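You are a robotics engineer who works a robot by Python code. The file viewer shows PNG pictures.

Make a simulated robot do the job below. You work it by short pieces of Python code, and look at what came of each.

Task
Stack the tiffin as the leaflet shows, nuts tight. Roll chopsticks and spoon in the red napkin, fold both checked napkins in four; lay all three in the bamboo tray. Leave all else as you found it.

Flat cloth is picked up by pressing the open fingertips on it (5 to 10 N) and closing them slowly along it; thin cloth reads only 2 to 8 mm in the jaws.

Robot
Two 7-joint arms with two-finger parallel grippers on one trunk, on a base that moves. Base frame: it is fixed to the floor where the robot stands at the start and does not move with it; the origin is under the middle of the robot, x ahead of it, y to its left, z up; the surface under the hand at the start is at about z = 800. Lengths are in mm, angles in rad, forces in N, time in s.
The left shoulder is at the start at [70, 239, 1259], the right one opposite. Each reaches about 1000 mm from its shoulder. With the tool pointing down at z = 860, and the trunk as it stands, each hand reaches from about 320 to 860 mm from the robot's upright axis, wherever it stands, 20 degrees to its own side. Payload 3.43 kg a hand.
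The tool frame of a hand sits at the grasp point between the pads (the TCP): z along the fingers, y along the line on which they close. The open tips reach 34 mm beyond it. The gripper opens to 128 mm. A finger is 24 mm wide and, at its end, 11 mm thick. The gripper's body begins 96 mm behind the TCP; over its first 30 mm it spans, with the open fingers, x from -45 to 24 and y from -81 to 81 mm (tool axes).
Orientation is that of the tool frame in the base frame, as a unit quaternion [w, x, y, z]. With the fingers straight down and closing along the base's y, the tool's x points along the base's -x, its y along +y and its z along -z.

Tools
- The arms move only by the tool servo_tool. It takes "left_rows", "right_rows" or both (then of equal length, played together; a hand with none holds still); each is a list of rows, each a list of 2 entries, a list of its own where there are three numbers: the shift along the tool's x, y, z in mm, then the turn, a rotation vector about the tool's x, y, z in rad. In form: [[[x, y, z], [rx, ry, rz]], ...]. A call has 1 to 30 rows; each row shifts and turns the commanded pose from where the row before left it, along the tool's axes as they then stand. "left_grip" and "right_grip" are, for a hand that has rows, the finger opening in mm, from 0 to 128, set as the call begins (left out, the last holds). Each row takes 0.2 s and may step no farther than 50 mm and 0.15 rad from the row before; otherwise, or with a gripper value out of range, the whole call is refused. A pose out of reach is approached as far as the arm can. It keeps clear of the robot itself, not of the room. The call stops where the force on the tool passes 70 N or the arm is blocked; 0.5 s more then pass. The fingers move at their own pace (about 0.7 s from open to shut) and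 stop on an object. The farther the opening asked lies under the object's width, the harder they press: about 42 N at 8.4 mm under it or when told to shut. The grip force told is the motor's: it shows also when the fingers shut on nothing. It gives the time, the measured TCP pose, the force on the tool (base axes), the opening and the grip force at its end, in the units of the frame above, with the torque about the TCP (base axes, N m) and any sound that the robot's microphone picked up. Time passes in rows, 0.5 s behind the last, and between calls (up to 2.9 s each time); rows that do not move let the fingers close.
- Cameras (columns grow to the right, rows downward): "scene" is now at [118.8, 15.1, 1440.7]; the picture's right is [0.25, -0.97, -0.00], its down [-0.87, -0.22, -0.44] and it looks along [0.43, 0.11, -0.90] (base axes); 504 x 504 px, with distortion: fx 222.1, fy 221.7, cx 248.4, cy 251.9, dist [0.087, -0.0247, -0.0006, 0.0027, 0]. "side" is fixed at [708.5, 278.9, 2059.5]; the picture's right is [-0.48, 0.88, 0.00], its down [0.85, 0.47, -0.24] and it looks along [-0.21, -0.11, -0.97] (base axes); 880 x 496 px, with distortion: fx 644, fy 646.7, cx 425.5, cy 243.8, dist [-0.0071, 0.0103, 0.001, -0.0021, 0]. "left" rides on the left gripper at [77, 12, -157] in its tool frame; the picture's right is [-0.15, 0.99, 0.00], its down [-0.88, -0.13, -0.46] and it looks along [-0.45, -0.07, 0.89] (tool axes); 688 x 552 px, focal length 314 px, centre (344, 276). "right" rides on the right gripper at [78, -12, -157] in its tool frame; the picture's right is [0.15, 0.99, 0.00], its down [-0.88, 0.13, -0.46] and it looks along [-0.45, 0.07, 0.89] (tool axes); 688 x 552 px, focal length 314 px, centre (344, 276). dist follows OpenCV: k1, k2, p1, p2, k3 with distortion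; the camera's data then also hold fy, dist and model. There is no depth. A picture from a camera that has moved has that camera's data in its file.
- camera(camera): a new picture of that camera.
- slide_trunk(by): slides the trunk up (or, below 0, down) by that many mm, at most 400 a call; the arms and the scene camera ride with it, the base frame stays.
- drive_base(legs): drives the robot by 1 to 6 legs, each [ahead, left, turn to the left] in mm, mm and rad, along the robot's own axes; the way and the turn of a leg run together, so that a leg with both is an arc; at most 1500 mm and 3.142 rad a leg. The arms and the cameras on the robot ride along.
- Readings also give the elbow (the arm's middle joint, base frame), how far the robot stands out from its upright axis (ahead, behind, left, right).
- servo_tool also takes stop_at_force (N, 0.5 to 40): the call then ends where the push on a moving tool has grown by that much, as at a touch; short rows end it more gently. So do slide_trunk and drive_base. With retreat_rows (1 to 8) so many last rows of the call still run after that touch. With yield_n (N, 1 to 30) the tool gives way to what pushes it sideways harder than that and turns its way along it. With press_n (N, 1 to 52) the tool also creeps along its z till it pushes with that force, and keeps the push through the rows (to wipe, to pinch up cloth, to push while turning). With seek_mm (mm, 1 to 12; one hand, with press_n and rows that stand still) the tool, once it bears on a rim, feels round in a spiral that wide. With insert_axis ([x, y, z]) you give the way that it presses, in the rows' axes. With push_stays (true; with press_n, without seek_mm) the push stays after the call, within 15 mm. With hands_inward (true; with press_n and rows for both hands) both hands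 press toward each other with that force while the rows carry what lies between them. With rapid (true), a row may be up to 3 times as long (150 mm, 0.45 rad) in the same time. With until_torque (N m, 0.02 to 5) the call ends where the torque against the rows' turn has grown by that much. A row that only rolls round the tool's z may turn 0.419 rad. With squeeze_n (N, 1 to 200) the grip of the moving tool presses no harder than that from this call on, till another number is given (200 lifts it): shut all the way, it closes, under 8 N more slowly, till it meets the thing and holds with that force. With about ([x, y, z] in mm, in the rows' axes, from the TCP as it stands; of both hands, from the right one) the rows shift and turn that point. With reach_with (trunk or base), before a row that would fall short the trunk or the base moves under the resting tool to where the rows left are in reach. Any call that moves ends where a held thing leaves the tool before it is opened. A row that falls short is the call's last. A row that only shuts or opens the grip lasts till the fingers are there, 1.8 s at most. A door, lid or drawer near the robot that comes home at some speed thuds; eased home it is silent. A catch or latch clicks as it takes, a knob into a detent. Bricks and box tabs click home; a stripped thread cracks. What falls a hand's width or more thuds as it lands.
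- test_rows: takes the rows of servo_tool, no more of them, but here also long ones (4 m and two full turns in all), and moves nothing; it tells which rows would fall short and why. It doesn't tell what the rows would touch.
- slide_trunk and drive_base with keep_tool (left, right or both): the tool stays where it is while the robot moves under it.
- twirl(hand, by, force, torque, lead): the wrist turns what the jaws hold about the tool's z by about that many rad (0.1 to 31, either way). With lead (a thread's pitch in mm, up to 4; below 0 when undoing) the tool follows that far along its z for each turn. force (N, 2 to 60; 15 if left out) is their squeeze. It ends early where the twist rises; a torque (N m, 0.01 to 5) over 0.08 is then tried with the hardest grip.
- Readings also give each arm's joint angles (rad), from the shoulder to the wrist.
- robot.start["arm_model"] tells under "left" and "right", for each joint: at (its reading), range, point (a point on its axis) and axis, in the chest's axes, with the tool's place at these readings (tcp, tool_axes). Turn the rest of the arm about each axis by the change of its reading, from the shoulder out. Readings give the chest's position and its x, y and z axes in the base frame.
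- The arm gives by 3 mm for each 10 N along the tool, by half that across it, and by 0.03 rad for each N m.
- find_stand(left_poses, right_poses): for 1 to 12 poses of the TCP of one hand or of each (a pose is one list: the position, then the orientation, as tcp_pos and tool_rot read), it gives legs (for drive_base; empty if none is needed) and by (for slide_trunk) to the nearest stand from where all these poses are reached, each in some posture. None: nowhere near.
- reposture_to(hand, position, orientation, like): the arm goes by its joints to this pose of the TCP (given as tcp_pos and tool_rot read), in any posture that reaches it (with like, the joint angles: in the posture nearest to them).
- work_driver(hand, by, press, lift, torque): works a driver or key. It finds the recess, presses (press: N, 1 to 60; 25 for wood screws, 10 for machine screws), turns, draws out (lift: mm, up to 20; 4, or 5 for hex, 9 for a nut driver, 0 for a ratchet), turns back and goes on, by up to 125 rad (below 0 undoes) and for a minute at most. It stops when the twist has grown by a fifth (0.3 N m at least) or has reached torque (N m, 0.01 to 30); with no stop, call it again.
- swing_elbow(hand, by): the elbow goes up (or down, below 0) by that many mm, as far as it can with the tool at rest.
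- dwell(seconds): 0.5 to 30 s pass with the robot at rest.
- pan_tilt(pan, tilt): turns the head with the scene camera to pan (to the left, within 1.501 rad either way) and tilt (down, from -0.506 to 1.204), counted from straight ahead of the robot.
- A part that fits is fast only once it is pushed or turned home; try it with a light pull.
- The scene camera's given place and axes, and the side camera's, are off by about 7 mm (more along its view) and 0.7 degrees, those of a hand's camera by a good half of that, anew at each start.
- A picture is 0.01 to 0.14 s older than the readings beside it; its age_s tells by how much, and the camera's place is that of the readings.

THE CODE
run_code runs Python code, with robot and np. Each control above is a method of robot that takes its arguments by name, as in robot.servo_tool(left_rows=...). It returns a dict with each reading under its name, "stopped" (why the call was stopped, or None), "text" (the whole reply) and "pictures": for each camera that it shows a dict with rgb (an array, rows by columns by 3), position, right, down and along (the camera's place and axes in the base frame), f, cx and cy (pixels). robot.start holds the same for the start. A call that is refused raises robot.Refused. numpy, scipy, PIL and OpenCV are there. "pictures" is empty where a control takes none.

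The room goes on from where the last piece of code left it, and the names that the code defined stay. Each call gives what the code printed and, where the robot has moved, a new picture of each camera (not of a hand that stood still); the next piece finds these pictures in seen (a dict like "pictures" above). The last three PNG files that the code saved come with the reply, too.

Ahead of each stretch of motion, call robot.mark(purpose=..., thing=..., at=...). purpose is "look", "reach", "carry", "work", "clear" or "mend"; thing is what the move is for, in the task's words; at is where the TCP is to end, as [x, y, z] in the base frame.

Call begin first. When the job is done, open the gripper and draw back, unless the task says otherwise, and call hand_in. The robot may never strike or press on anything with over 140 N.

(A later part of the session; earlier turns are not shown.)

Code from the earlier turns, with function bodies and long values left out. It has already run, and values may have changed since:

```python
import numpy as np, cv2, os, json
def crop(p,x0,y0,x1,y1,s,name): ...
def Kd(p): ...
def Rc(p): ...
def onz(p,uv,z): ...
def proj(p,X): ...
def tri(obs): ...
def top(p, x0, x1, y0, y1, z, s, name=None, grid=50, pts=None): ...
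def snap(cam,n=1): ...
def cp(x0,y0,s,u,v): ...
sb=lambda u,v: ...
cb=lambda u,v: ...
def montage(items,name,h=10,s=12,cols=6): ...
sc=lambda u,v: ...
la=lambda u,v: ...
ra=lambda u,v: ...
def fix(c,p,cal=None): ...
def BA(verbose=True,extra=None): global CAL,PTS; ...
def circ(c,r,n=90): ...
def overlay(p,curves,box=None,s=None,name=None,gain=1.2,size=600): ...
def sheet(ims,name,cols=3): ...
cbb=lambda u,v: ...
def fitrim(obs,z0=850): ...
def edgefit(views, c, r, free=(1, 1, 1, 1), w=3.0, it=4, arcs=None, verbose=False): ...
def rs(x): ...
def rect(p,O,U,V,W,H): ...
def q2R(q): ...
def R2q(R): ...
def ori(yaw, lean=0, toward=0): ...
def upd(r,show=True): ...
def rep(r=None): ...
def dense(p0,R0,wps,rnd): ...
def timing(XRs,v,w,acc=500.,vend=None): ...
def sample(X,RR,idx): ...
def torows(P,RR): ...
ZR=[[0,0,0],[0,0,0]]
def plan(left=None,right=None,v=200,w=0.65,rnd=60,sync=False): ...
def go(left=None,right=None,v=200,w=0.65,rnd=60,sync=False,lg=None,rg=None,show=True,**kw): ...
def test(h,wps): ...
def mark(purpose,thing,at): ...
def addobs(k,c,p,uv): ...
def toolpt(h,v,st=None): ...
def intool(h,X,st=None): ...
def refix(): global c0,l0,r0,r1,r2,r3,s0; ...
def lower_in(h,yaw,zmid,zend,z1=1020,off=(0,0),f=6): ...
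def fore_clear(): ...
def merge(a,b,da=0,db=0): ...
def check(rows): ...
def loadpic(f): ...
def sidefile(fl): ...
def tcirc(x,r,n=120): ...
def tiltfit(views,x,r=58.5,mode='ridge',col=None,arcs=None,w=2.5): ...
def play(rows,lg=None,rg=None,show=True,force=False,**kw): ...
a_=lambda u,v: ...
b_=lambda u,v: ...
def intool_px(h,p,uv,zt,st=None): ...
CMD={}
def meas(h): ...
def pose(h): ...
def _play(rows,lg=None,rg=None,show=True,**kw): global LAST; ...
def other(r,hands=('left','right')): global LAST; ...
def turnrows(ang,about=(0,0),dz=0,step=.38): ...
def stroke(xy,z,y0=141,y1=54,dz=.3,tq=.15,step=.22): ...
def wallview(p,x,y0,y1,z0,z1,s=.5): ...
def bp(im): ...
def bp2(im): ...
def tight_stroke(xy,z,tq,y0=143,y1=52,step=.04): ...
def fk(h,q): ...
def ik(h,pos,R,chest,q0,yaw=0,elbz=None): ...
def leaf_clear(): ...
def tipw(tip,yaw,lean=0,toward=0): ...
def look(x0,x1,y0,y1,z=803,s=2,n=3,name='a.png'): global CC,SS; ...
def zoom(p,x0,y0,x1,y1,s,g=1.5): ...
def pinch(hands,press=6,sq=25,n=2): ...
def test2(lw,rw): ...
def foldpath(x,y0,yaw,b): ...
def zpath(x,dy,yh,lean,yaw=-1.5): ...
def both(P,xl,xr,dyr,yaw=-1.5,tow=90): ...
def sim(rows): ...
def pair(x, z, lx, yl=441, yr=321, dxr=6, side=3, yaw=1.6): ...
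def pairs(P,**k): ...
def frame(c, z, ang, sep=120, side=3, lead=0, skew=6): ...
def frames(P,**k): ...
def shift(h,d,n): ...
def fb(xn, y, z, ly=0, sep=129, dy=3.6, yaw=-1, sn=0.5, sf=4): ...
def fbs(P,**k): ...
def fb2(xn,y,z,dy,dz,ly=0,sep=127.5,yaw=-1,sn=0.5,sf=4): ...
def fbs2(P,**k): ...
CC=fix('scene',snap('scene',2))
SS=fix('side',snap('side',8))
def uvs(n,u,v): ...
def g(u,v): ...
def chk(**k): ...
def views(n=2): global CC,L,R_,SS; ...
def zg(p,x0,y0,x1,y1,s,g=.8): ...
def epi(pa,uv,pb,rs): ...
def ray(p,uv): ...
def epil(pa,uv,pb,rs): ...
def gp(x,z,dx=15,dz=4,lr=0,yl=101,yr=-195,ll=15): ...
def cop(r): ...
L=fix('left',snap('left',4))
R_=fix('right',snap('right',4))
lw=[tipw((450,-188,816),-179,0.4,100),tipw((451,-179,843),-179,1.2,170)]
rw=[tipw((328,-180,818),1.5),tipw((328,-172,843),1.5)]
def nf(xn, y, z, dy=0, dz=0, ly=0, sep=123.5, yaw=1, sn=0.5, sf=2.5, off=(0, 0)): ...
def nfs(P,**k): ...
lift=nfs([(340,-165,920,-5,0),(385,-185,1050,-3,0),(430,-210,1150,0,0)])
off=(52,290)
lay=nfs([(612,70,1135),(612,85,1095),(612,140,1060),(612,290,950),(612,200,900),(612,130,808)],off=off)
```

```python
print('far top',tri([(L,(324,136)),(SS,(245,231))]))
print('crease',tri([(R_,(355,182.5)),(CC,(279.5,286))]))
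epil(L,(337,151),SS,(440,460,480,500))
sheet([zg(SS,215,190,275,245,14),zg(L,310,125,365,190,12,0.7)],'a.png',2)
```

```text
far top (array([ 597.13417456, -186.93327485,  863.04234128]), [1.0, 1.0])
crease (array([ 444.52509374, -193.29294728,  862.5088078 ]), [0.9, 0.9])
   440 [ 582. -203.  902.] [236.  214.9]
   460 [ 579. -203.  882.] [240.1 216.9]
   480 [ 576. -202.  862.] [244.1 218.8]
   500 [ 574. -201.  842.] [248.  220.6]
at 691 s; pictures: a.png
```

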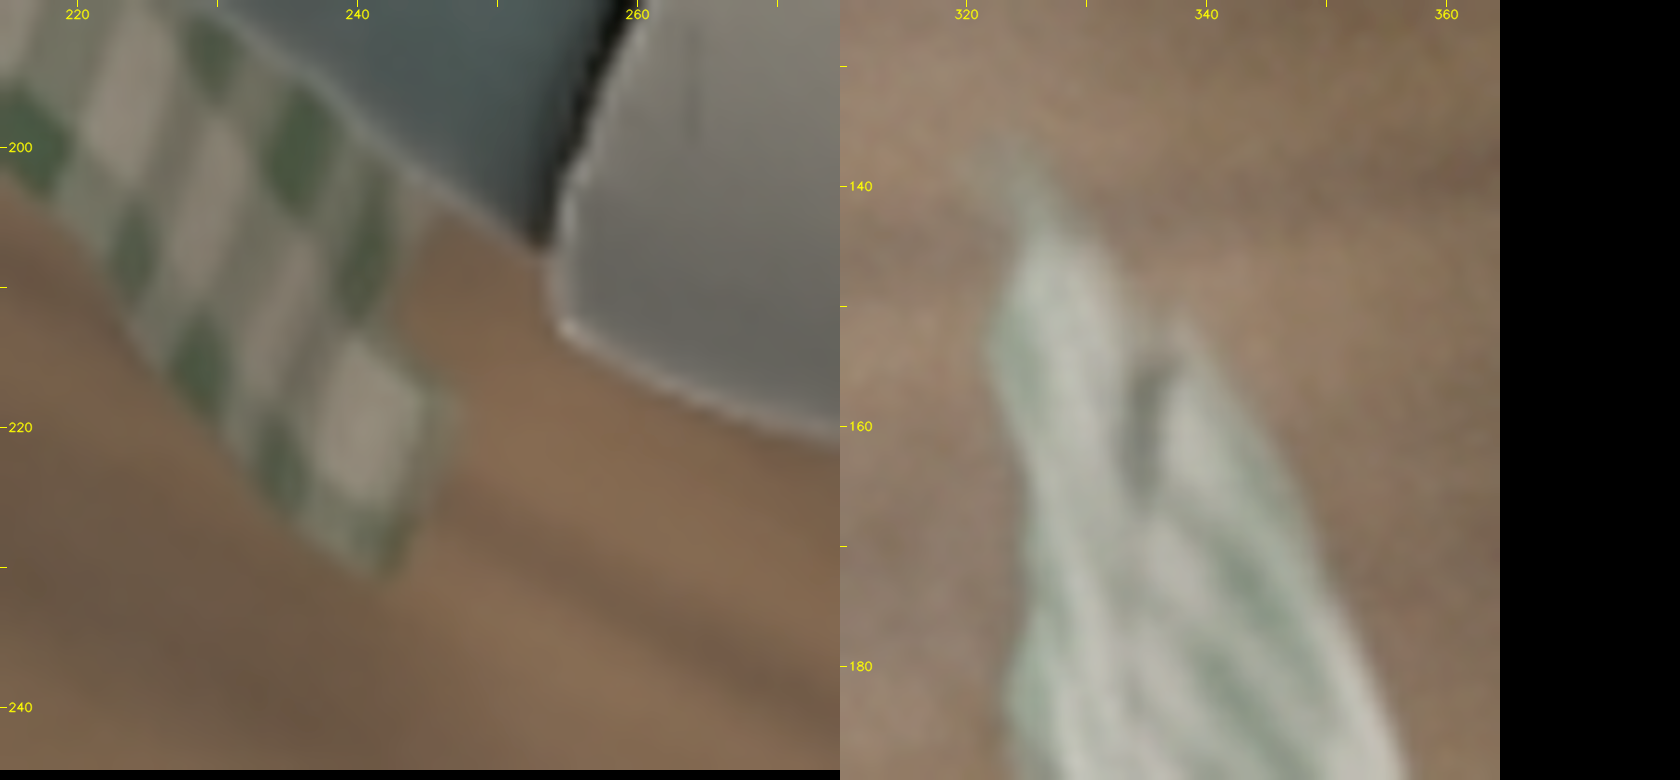

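```python
off=(52,232)
lay=nfs([(606,18,1128),(606,70,1088),(606,160,1040),(606,285,921),(606,230,905),(606,135,808)],off=off)
t=test2(lay['left'],lay['right']);print(t)
if t.strip().startswith('every row'):
    mark('carry','green checked napkin',pose('left')[0]+[52,232,0])
    r=other(robot.drive_base(legs=[[53,232,0]]))
    print({k:v for k,v in r.items() if 'base' in k or 'chest' in k})
    print(leaf_clear())
    views(3)
    look(520,900,-80,520,z=808,s=1.55,name='a.png')
```

```text
every row is in reach
t=694.1 stop=None
 left p=[607.0, 21.5, 1182.4] yaw=-178.7 z=[-0.046  0.001 -0.999] F=[0.2, 0.1, -0.7] T=[-0.02, 0.05, 0.0] w=2.5 gf=42.5 elb=[601.0, 358.0, 1378.0]
 right p=[482.4, 20.5, 1183.4] yaw=1.5 z=[ 0.006  0.004 -1.   ] F=[0.1, -0.2, 0.4] T=[0.02, -0.02, 0.0] w=2.0 gf=25.6 elb=[589.0, -296.0, 1388.0]
{'chest position': [117.8, 71.1, 1447.7], 'chest axes': [[0.9999, 0.0094, -0.0041], [-0.0094, 1.0, 0.0011], [0.0041, -0.0011, 1.0]]}
(346, 346)
at 695 s; pictures: scene, right, left, side, a.png
```

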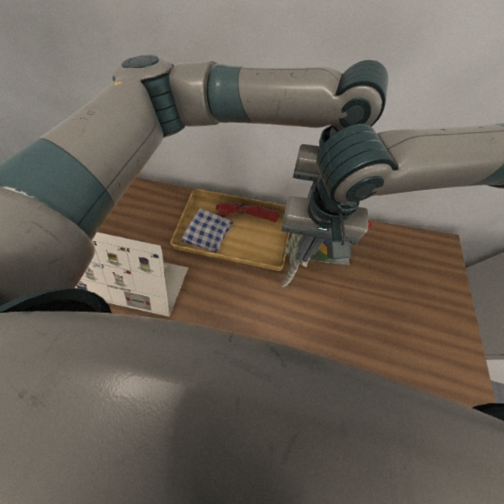

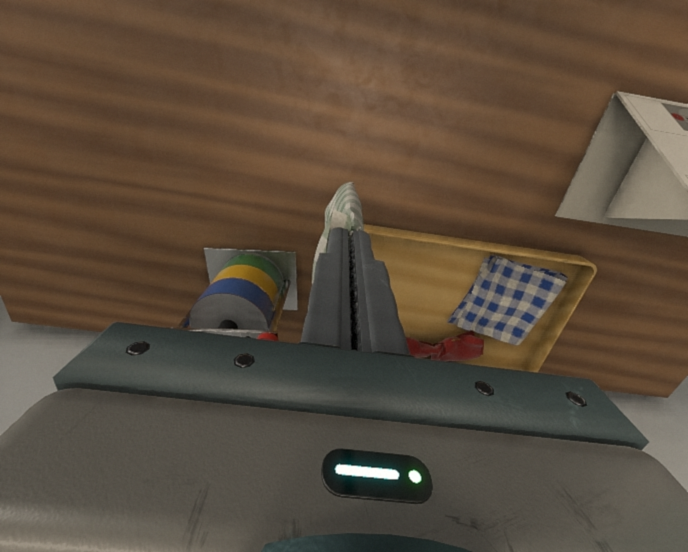

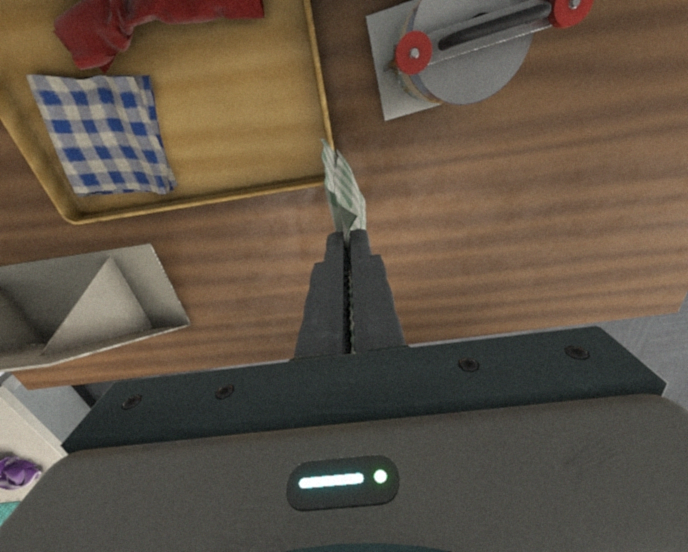

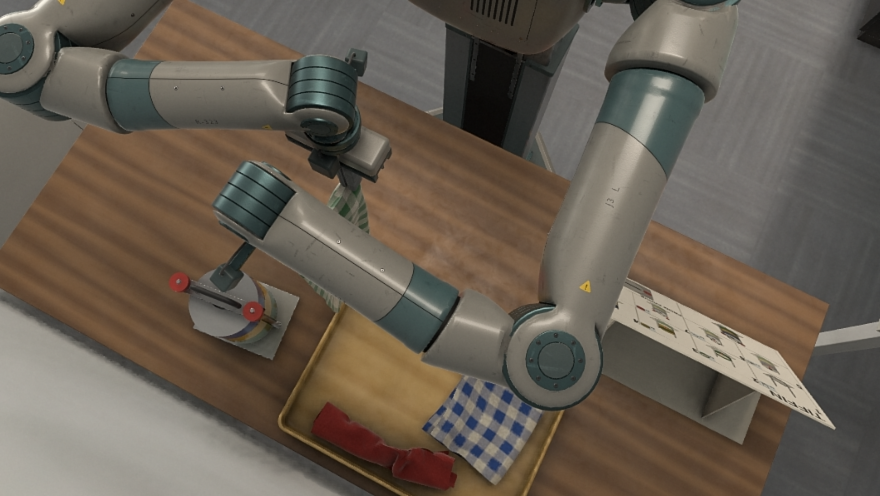

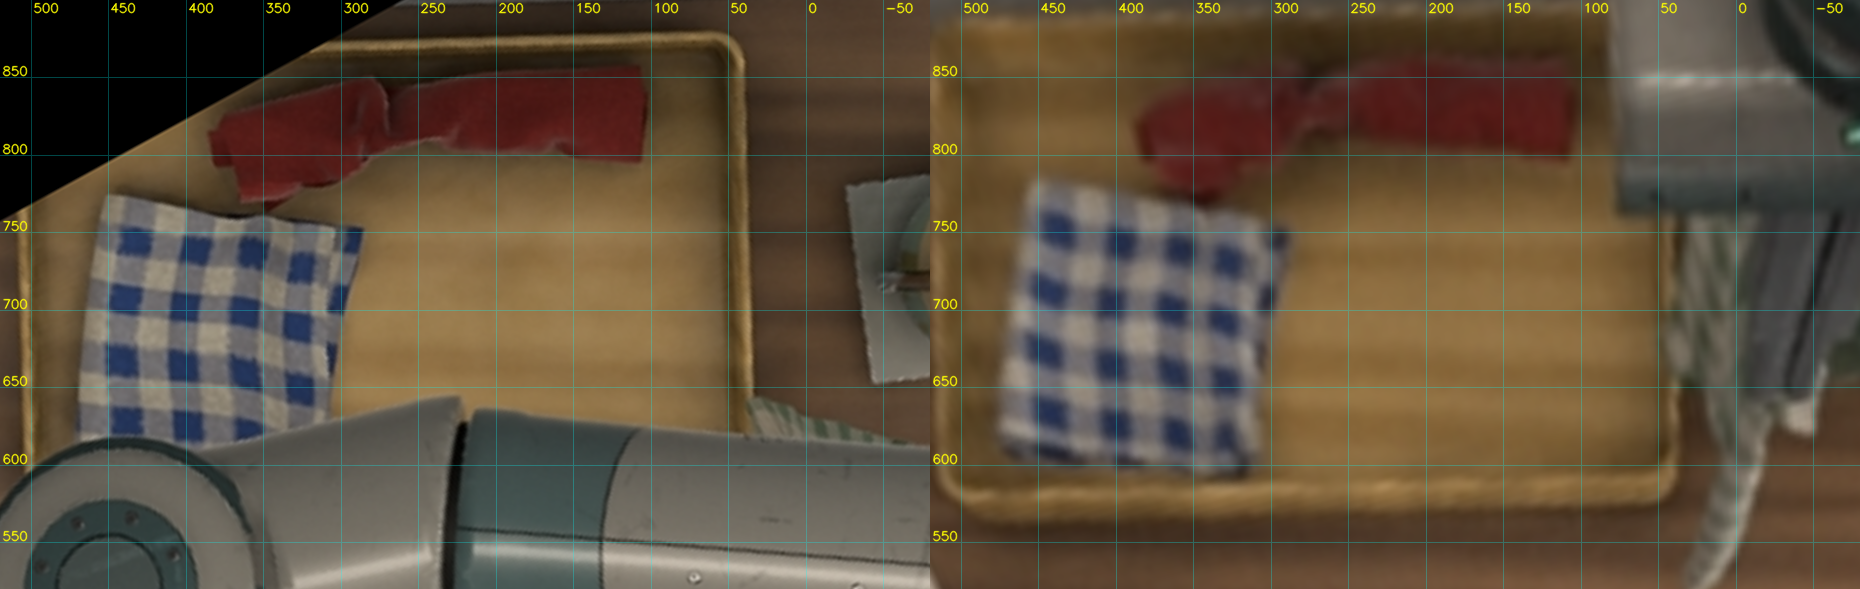

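```python
P=nfs([(540,10,1145),(604,3,1128),(606,12,1100),(606,68,1089),(606,108,1079),(606,162,1040),(606,280,922)],yaw=1.3)
rows=plan(**P,v=110,w=0.4,rnd=18,sync=True)
mark('work','green checked napkin',P['left'][-1][0])
r=play(rows)
print(leaf_clear())
views(3)
look(540,880,20,360,z=808,s=2.6,name='a.png')
sheet([top(R_,560,820,20,320,808,3.1,grid=20),top(L,560,820,20,320,808,3.1,grid=20)],'b.png',2)
```

```text
t=701.6 stop=None
 left p=[730.4, 281.0, 955.7] yaw=-178.7 z=[-0.042  0.002 -0.999] F=[-0.4, 0.2, -0.8] T=[-0.03, -0.05, 0.01] w=2.5 gf=42.3 elb=[520.0, 522.0, 1289.0]
 right p=[605.3, 281.1, 956.0] yaw=1.5 z=[ 0.01  -0.004 -1.   ] F=[0.0, -0.4, 0.3] T=[0.06, -0.03, 0.0] w=2.0 gf=25.8 elb=[554.0, -48.0, 1263.0]
(230, 232)
at 702 s; pictures: scene, right, left, side, a.png, b.png
```

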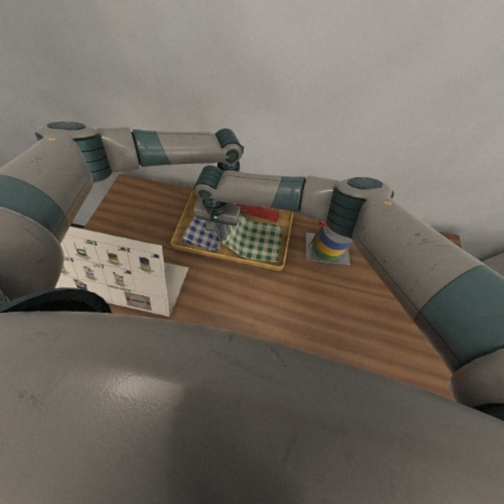

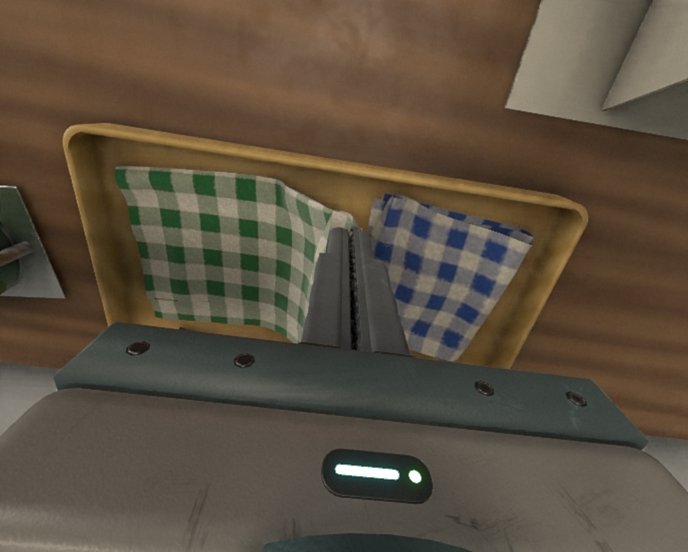

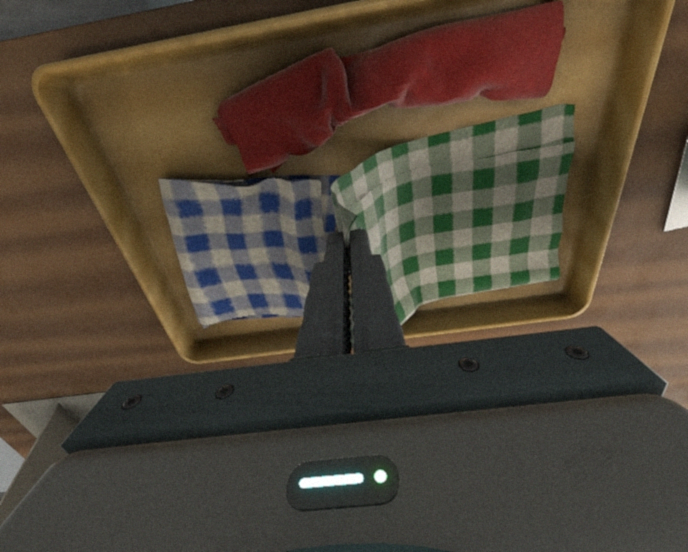

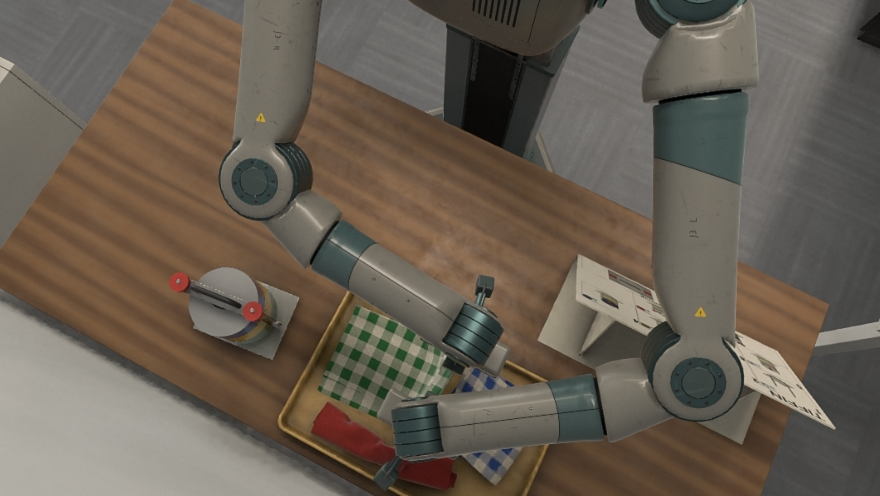

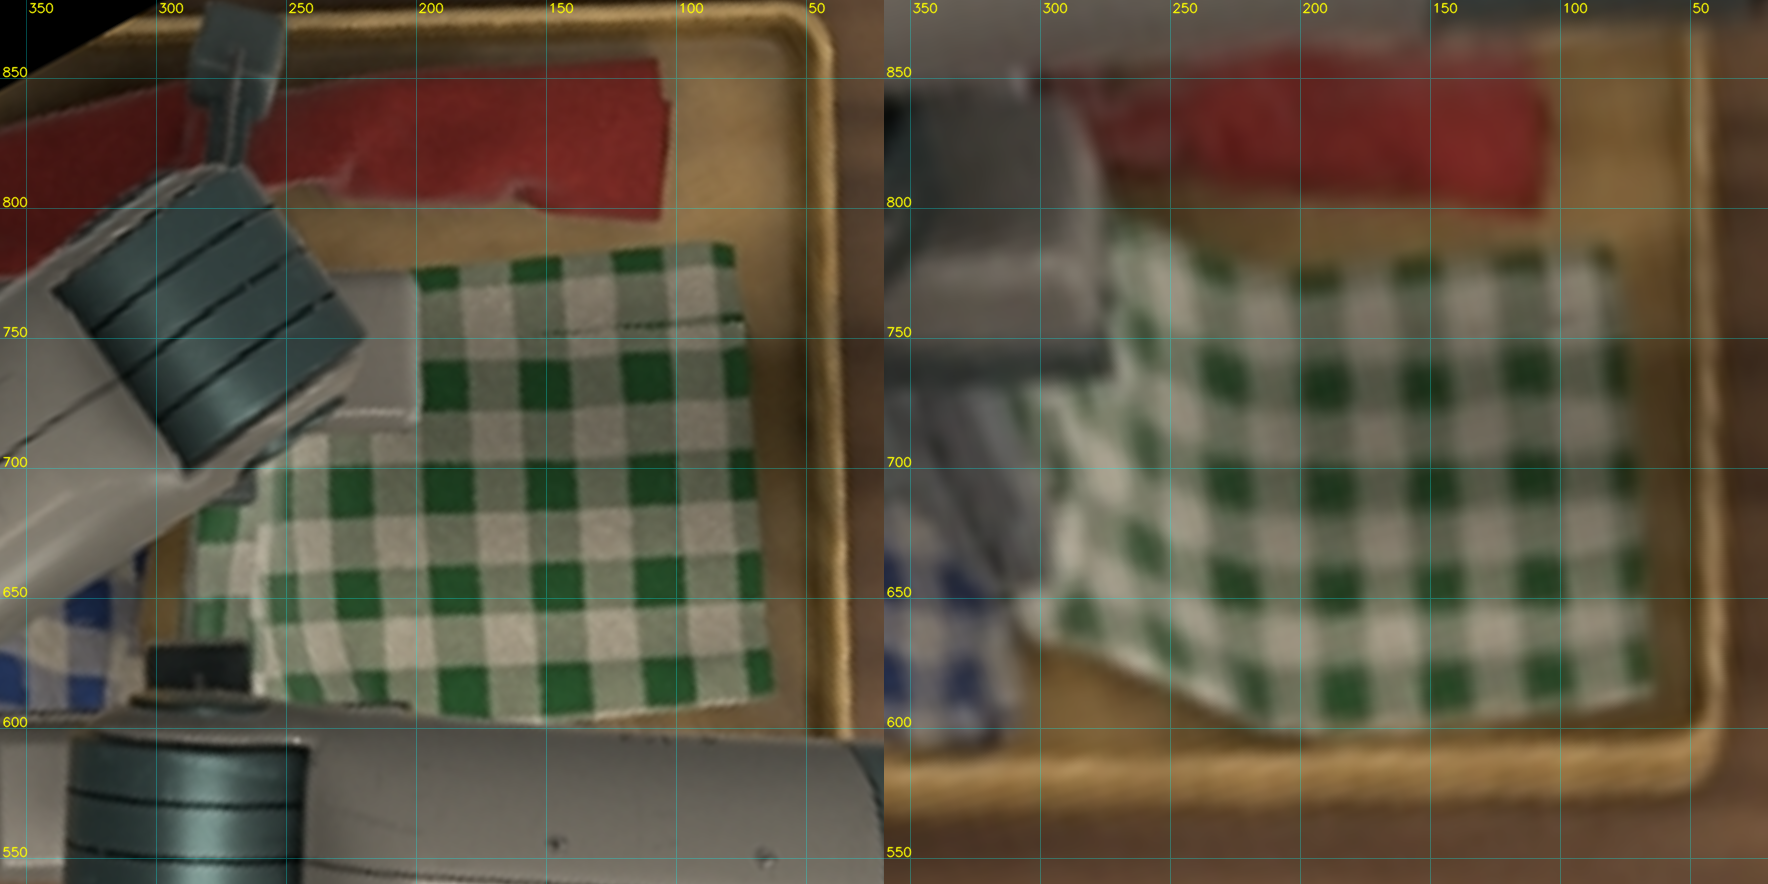

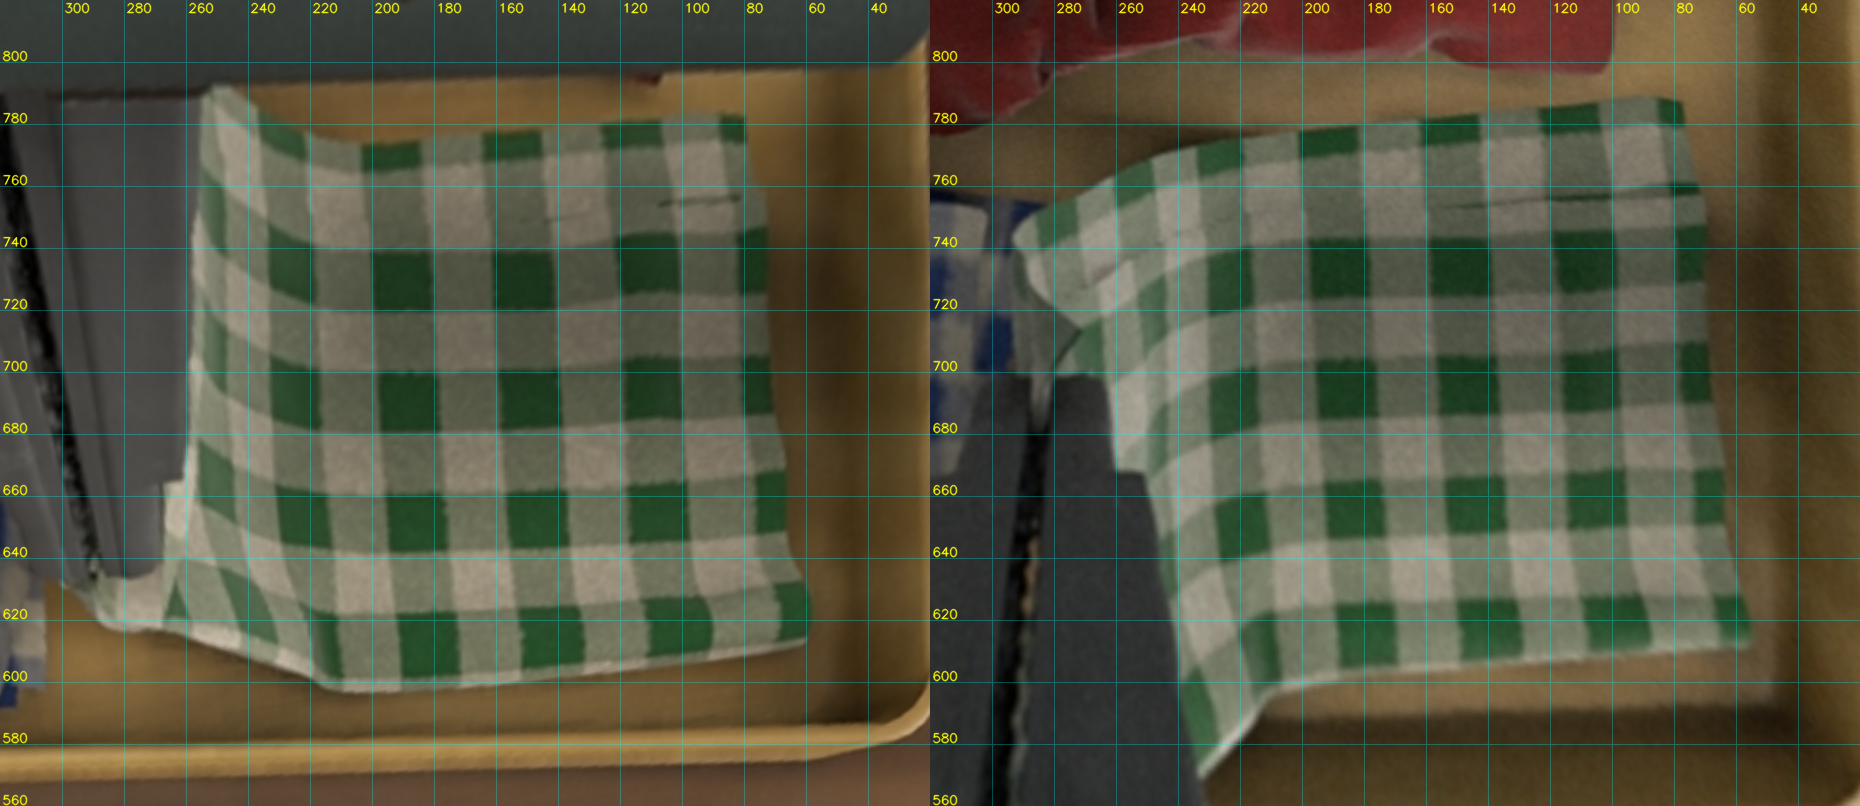

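```python
pts=[(607,282,896,2,0,2),(610,250,893,6,0,3),(613,200,892,10,0,4),(617,150,866,14,0,5),(620,122,834,17,0,5),(620,117,813,17,0,5)]
W=[nf(x,y,z,dy,dz,sep=124,yaw=yw,sn=0.3,sf=1.5) for x,y,z,dy,dz,yw in pts]
rows=plan(left=[w[0] for w in W],right=[w[1] for w in W],v=85,w=0.4,rnd=18,sync=True)
mark('work','green checked napkin',W[-1][0][0])
r=play(rows)
print(leaf_clear())
views(3)
look(540,880,20,360,z=810,s=2.6,name='a.png')
sheet([top(R_,560,820,20,320,810,3.1,grid=20),top(L,560,820,20,320,810,3.1,grid=20)],'b.png',2)
```

```text
t=705.8 stop=None
 left p=[743.6, 134.1, 847.3] yaw=-175.1 z=[-0.026 -0.001 -1.   ] F=[-0.7, 0.1, 0.3] T=[-0.05, 0.04, 0.0] w=2.5 gf=42.1 elb=[539.0, 367.0, 1218.0]
 right p=[619.2, 117.1, 846.7] yaw=4.9 z=[ 0.004  0.    -1.   ] F=[1.1, -0.2, 0.8] T=[0.04, 0.01, -0.02] w=2.0 gf=25.9 elb=[547.0, -187.0, 1219.0]
(175, 175)
at 706 s; pictures: scene, right, left, side, a.png, b.png
```

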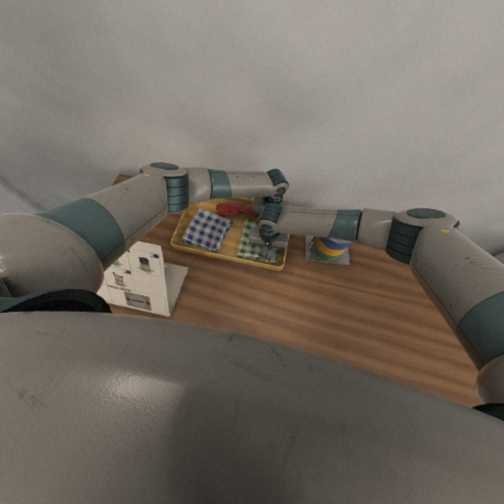

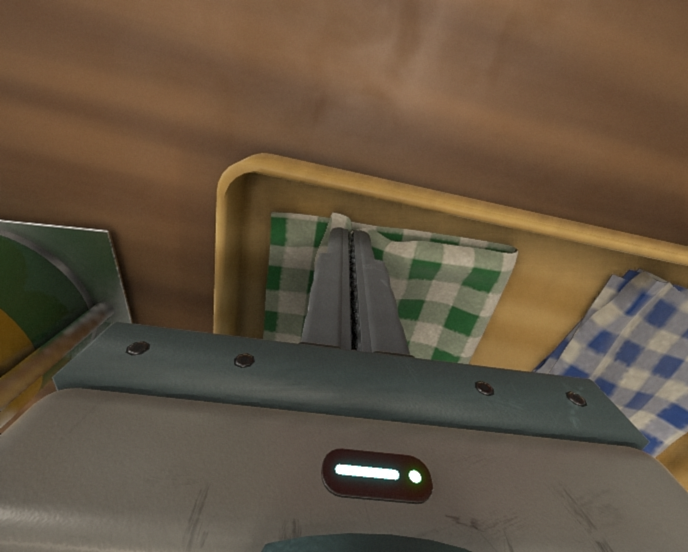

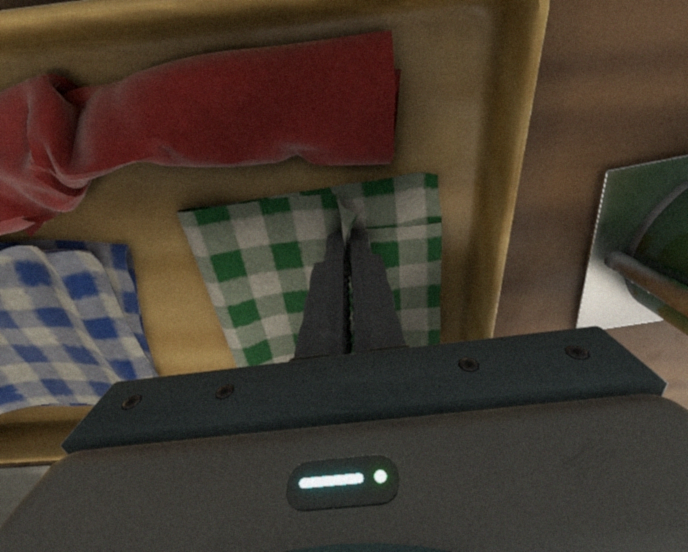

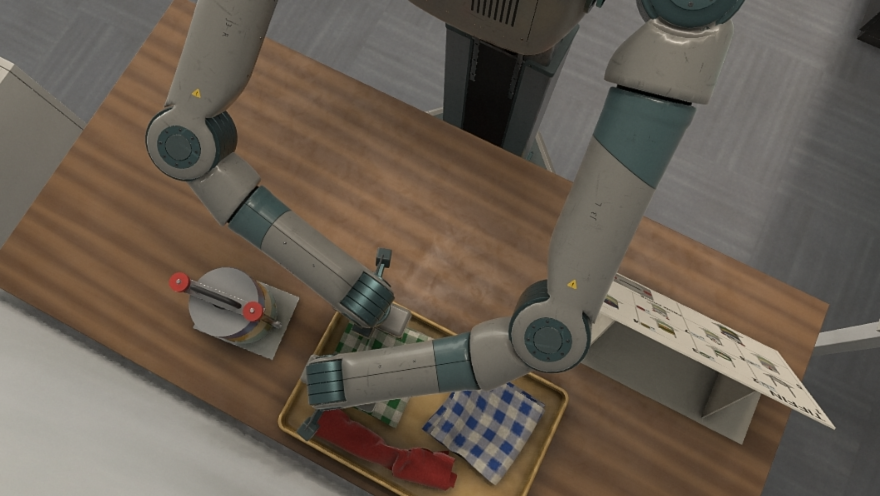

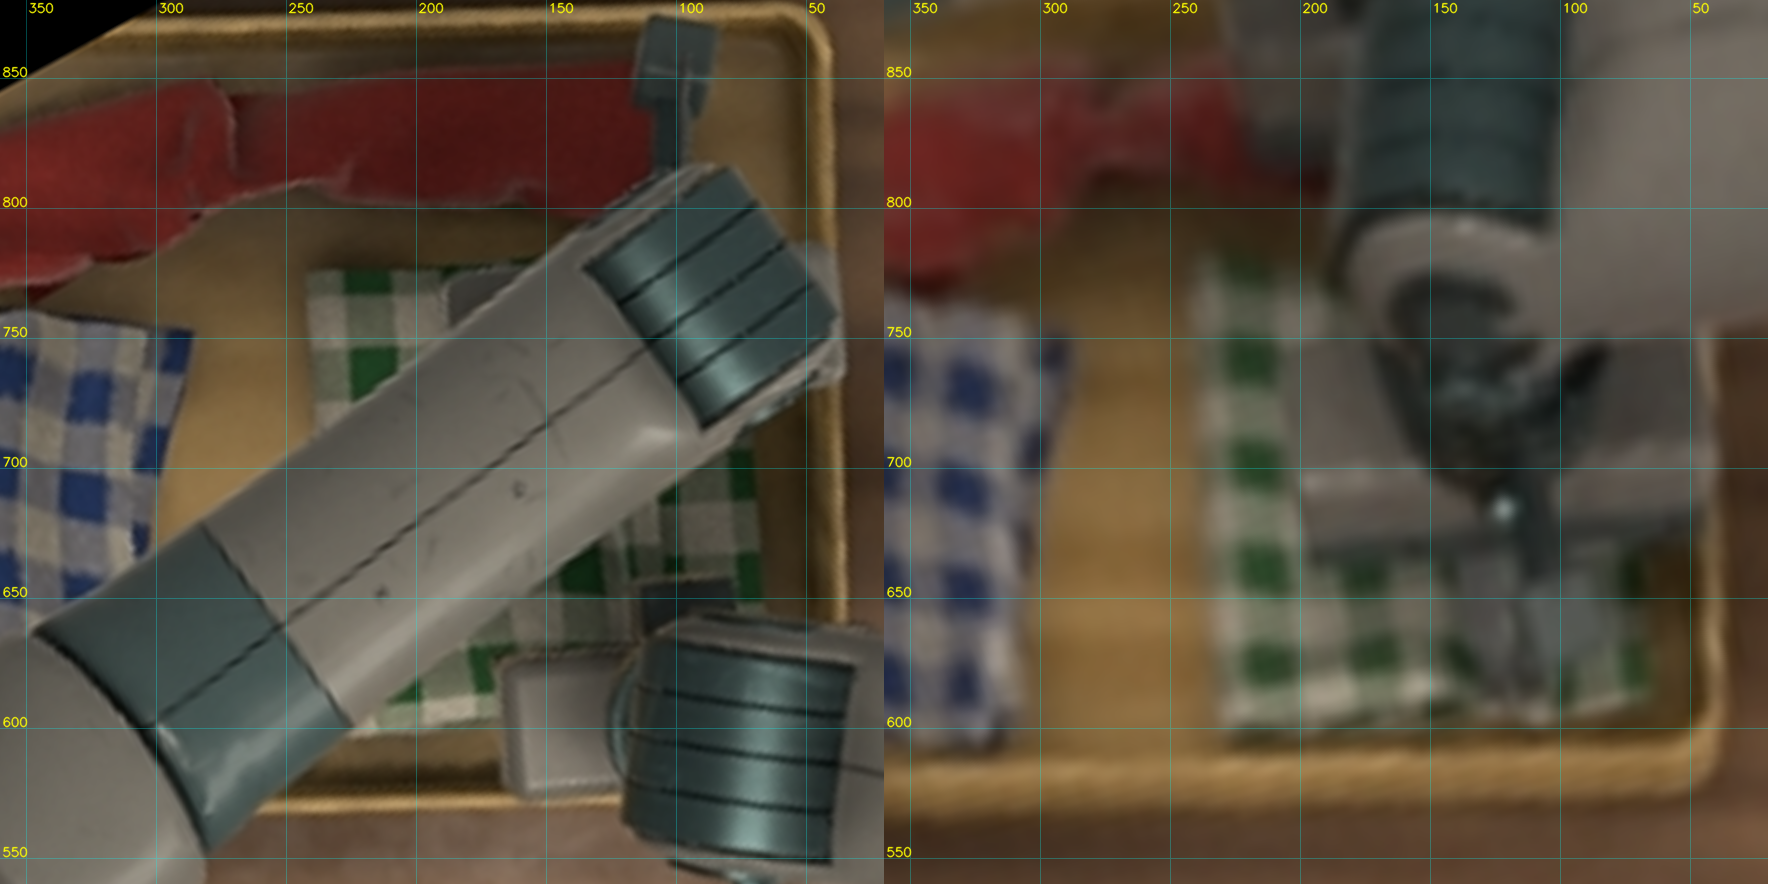

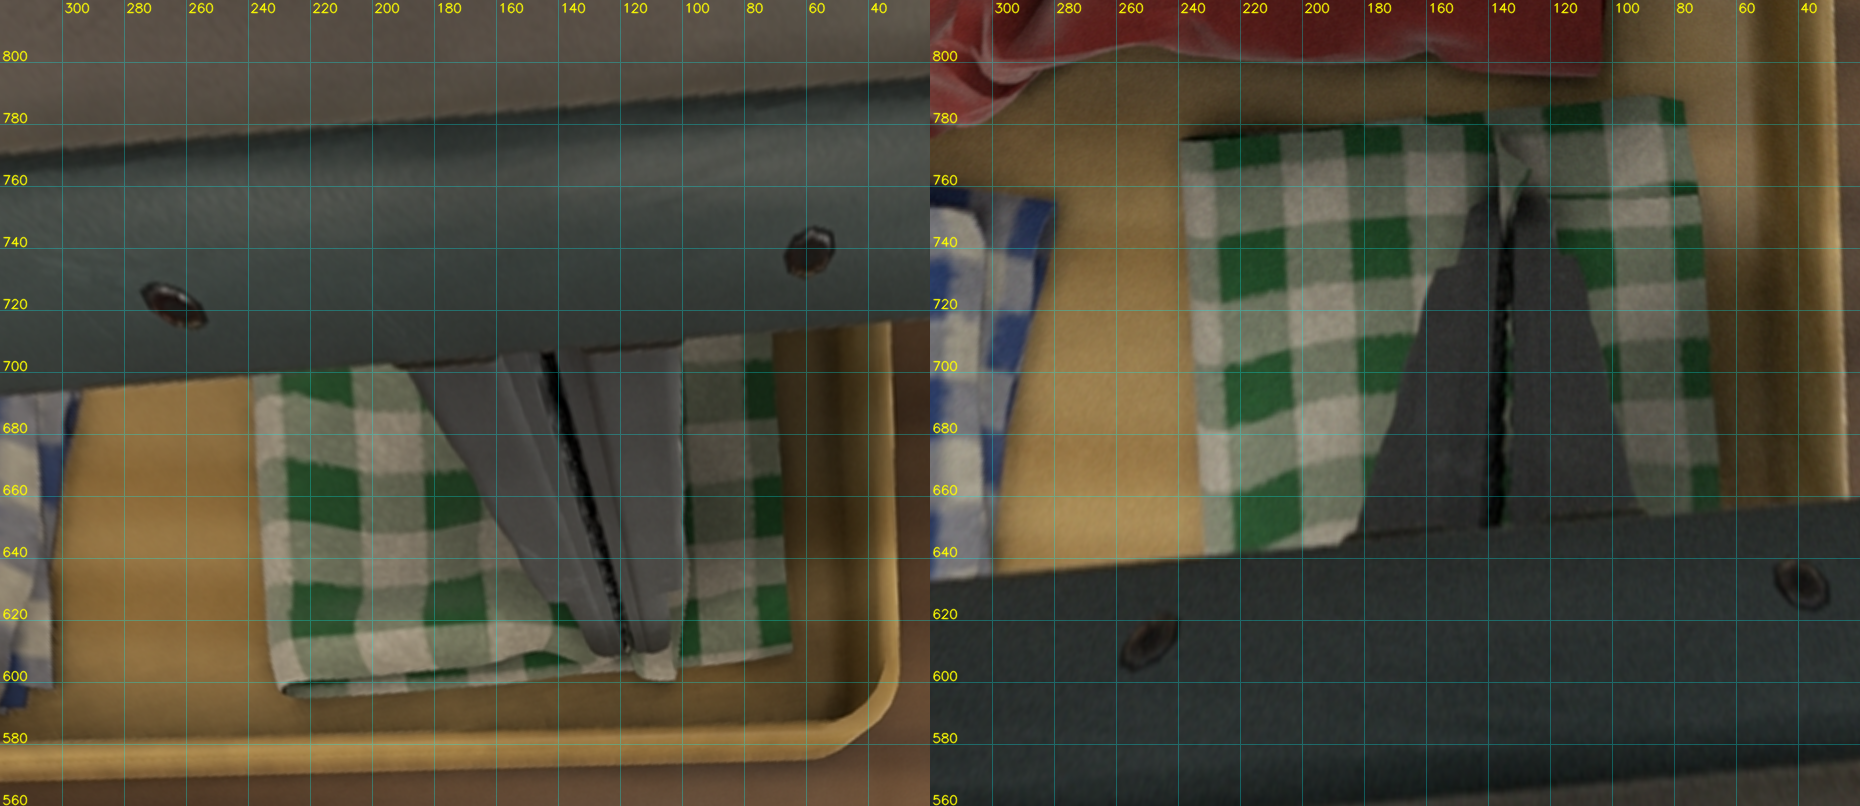

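```python
dirn=np.array([np.sin(np.radians(5)),-np.cos(np.radians(5)),0])
mark('clear','green checked napkin',pose('left')[0]+dirn*23+[0,0,70])
r=play({h:shift(h,dirn*9,1) for h in('left','right')},lg=20,rg=20,show=False)
r=play({'left':shift('left',dirn*14,1)+[ZR]+shift('left',dirn*3+[0,0,10],2)+shift('left',[0,0,60],3),
        'right':shift('right',dirn*10,1)+[ZR]+shift('right',[0,0,10],2)+shift('right',[0,0,60],3)},lg=48,rg=40)
views(4)
sheet([top(R_,570,810,30,280,810,3.7,grid=20),top(L,570,810,30,280,810,3.7,grid=20)],'b.png',2)
```

```text
t=708.9 stop=None
 left p=[746.6, 108.5, 916.9] yaw=-175.1 z=[-0.028 -0.003 -1.   ] F=[-0.1, 0.0, -1.0] T=[-0.02, -0.04, 0.03] w=47.5 gf=0.1 elb=[558.0, 371.0, 1253.0]
 right p=[621.0, 98.6, 916.7] yaw=4.9 z=[ 0.002  0.002 -1.   ] F=[-0.2, -0.4, 0.0] T=[0.07, -0.04, -0.01] w=40.0 gf=0.1 elb=[565.0, -220.0, 1257.0]
at 709 s; pictures: scene, right, left, side, b.png
```

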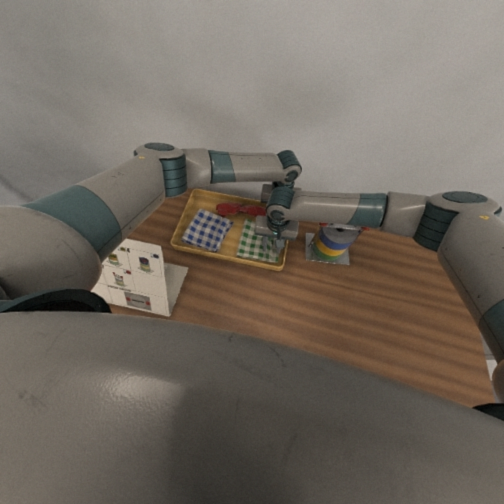

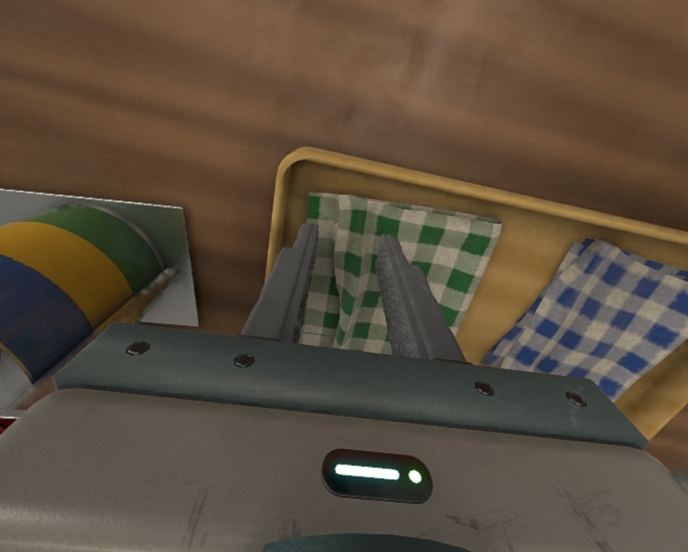

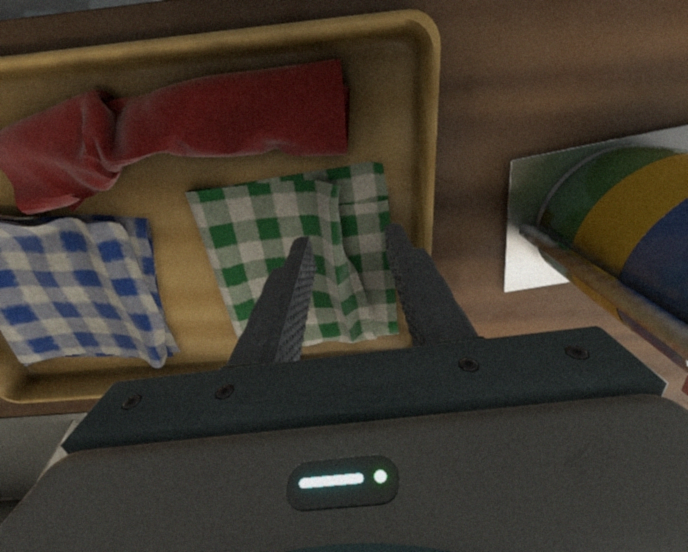

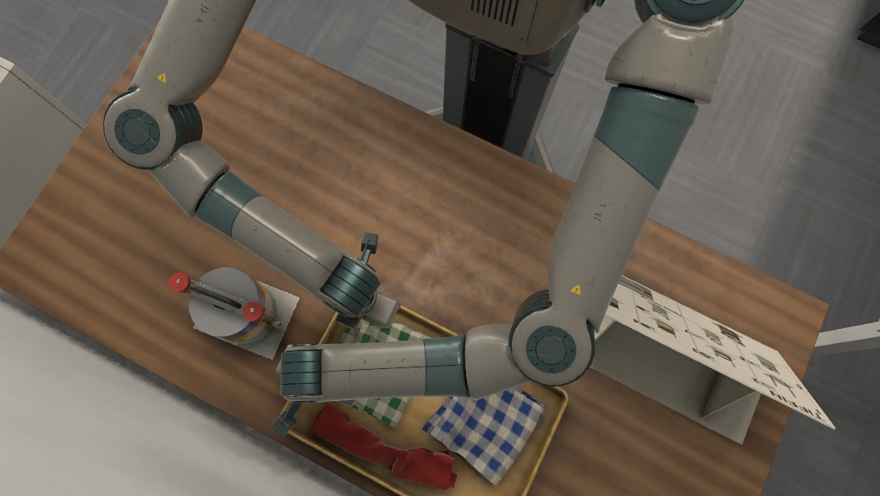

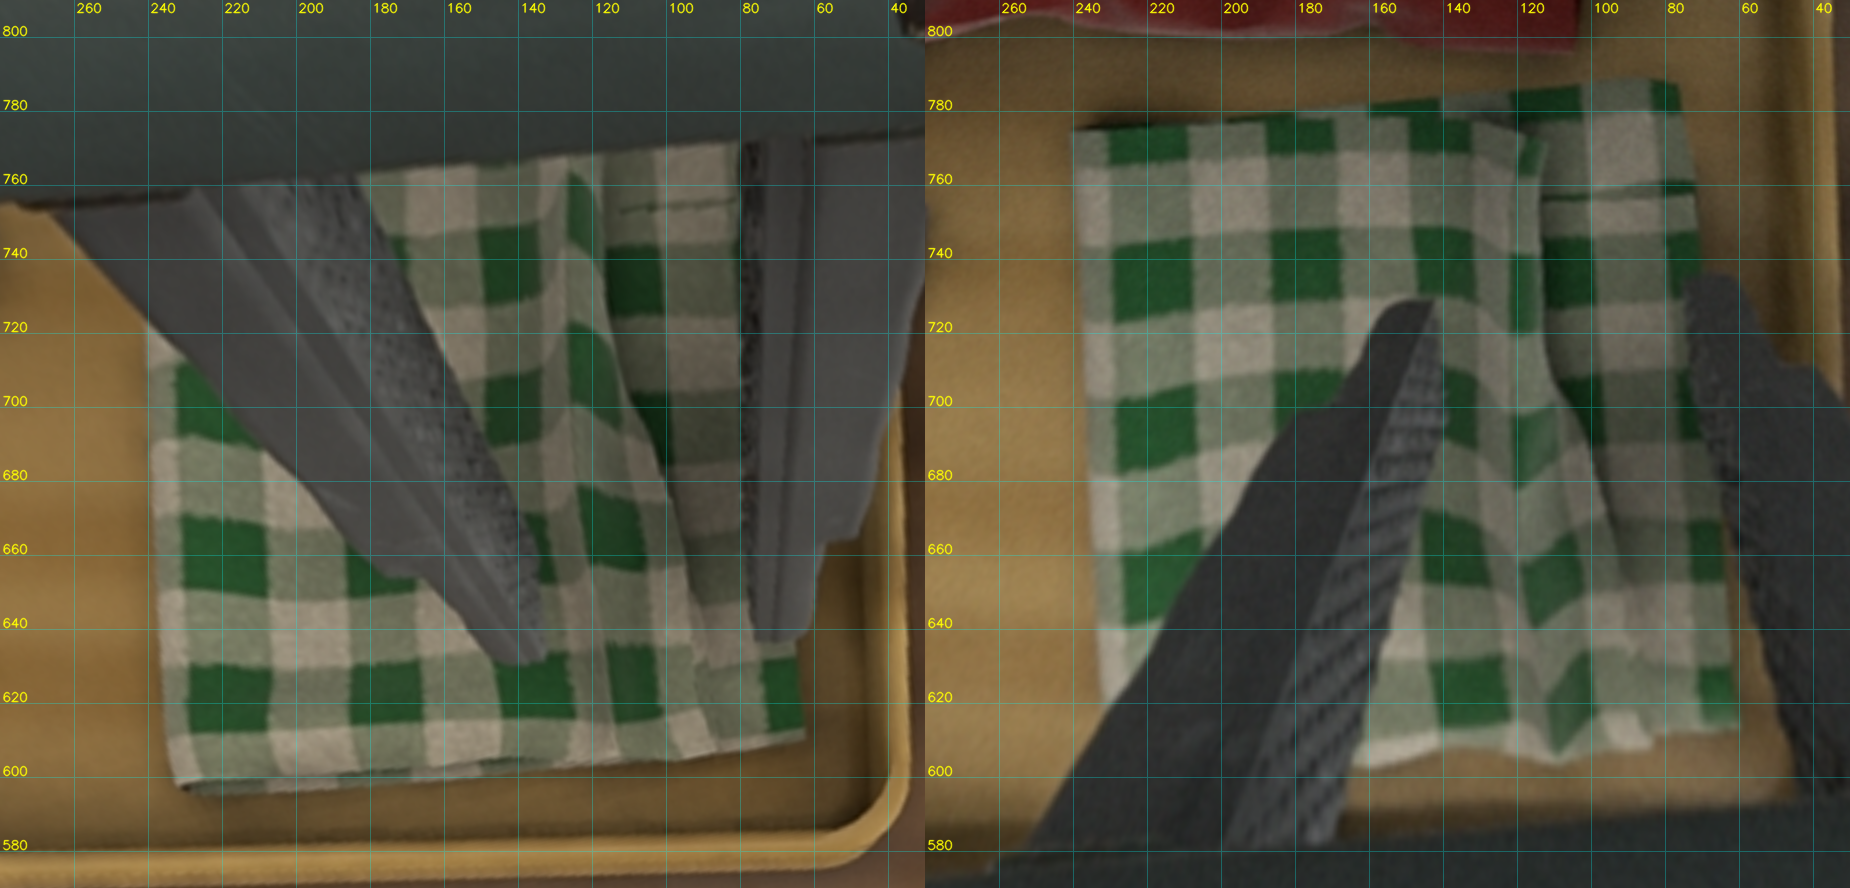

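```python
views(8)
a=zg(L,285,150,405,350,7,0.6)
b=zg(R_,290,180,410,355,8,0.7)
sheet([a,b],'a.png',2)
c=zg(CC,235,210,300,270,14,0.8)
sheet([c],'b.png',1)
```

```text
at 709 s; pictures: a.png, b.png
```

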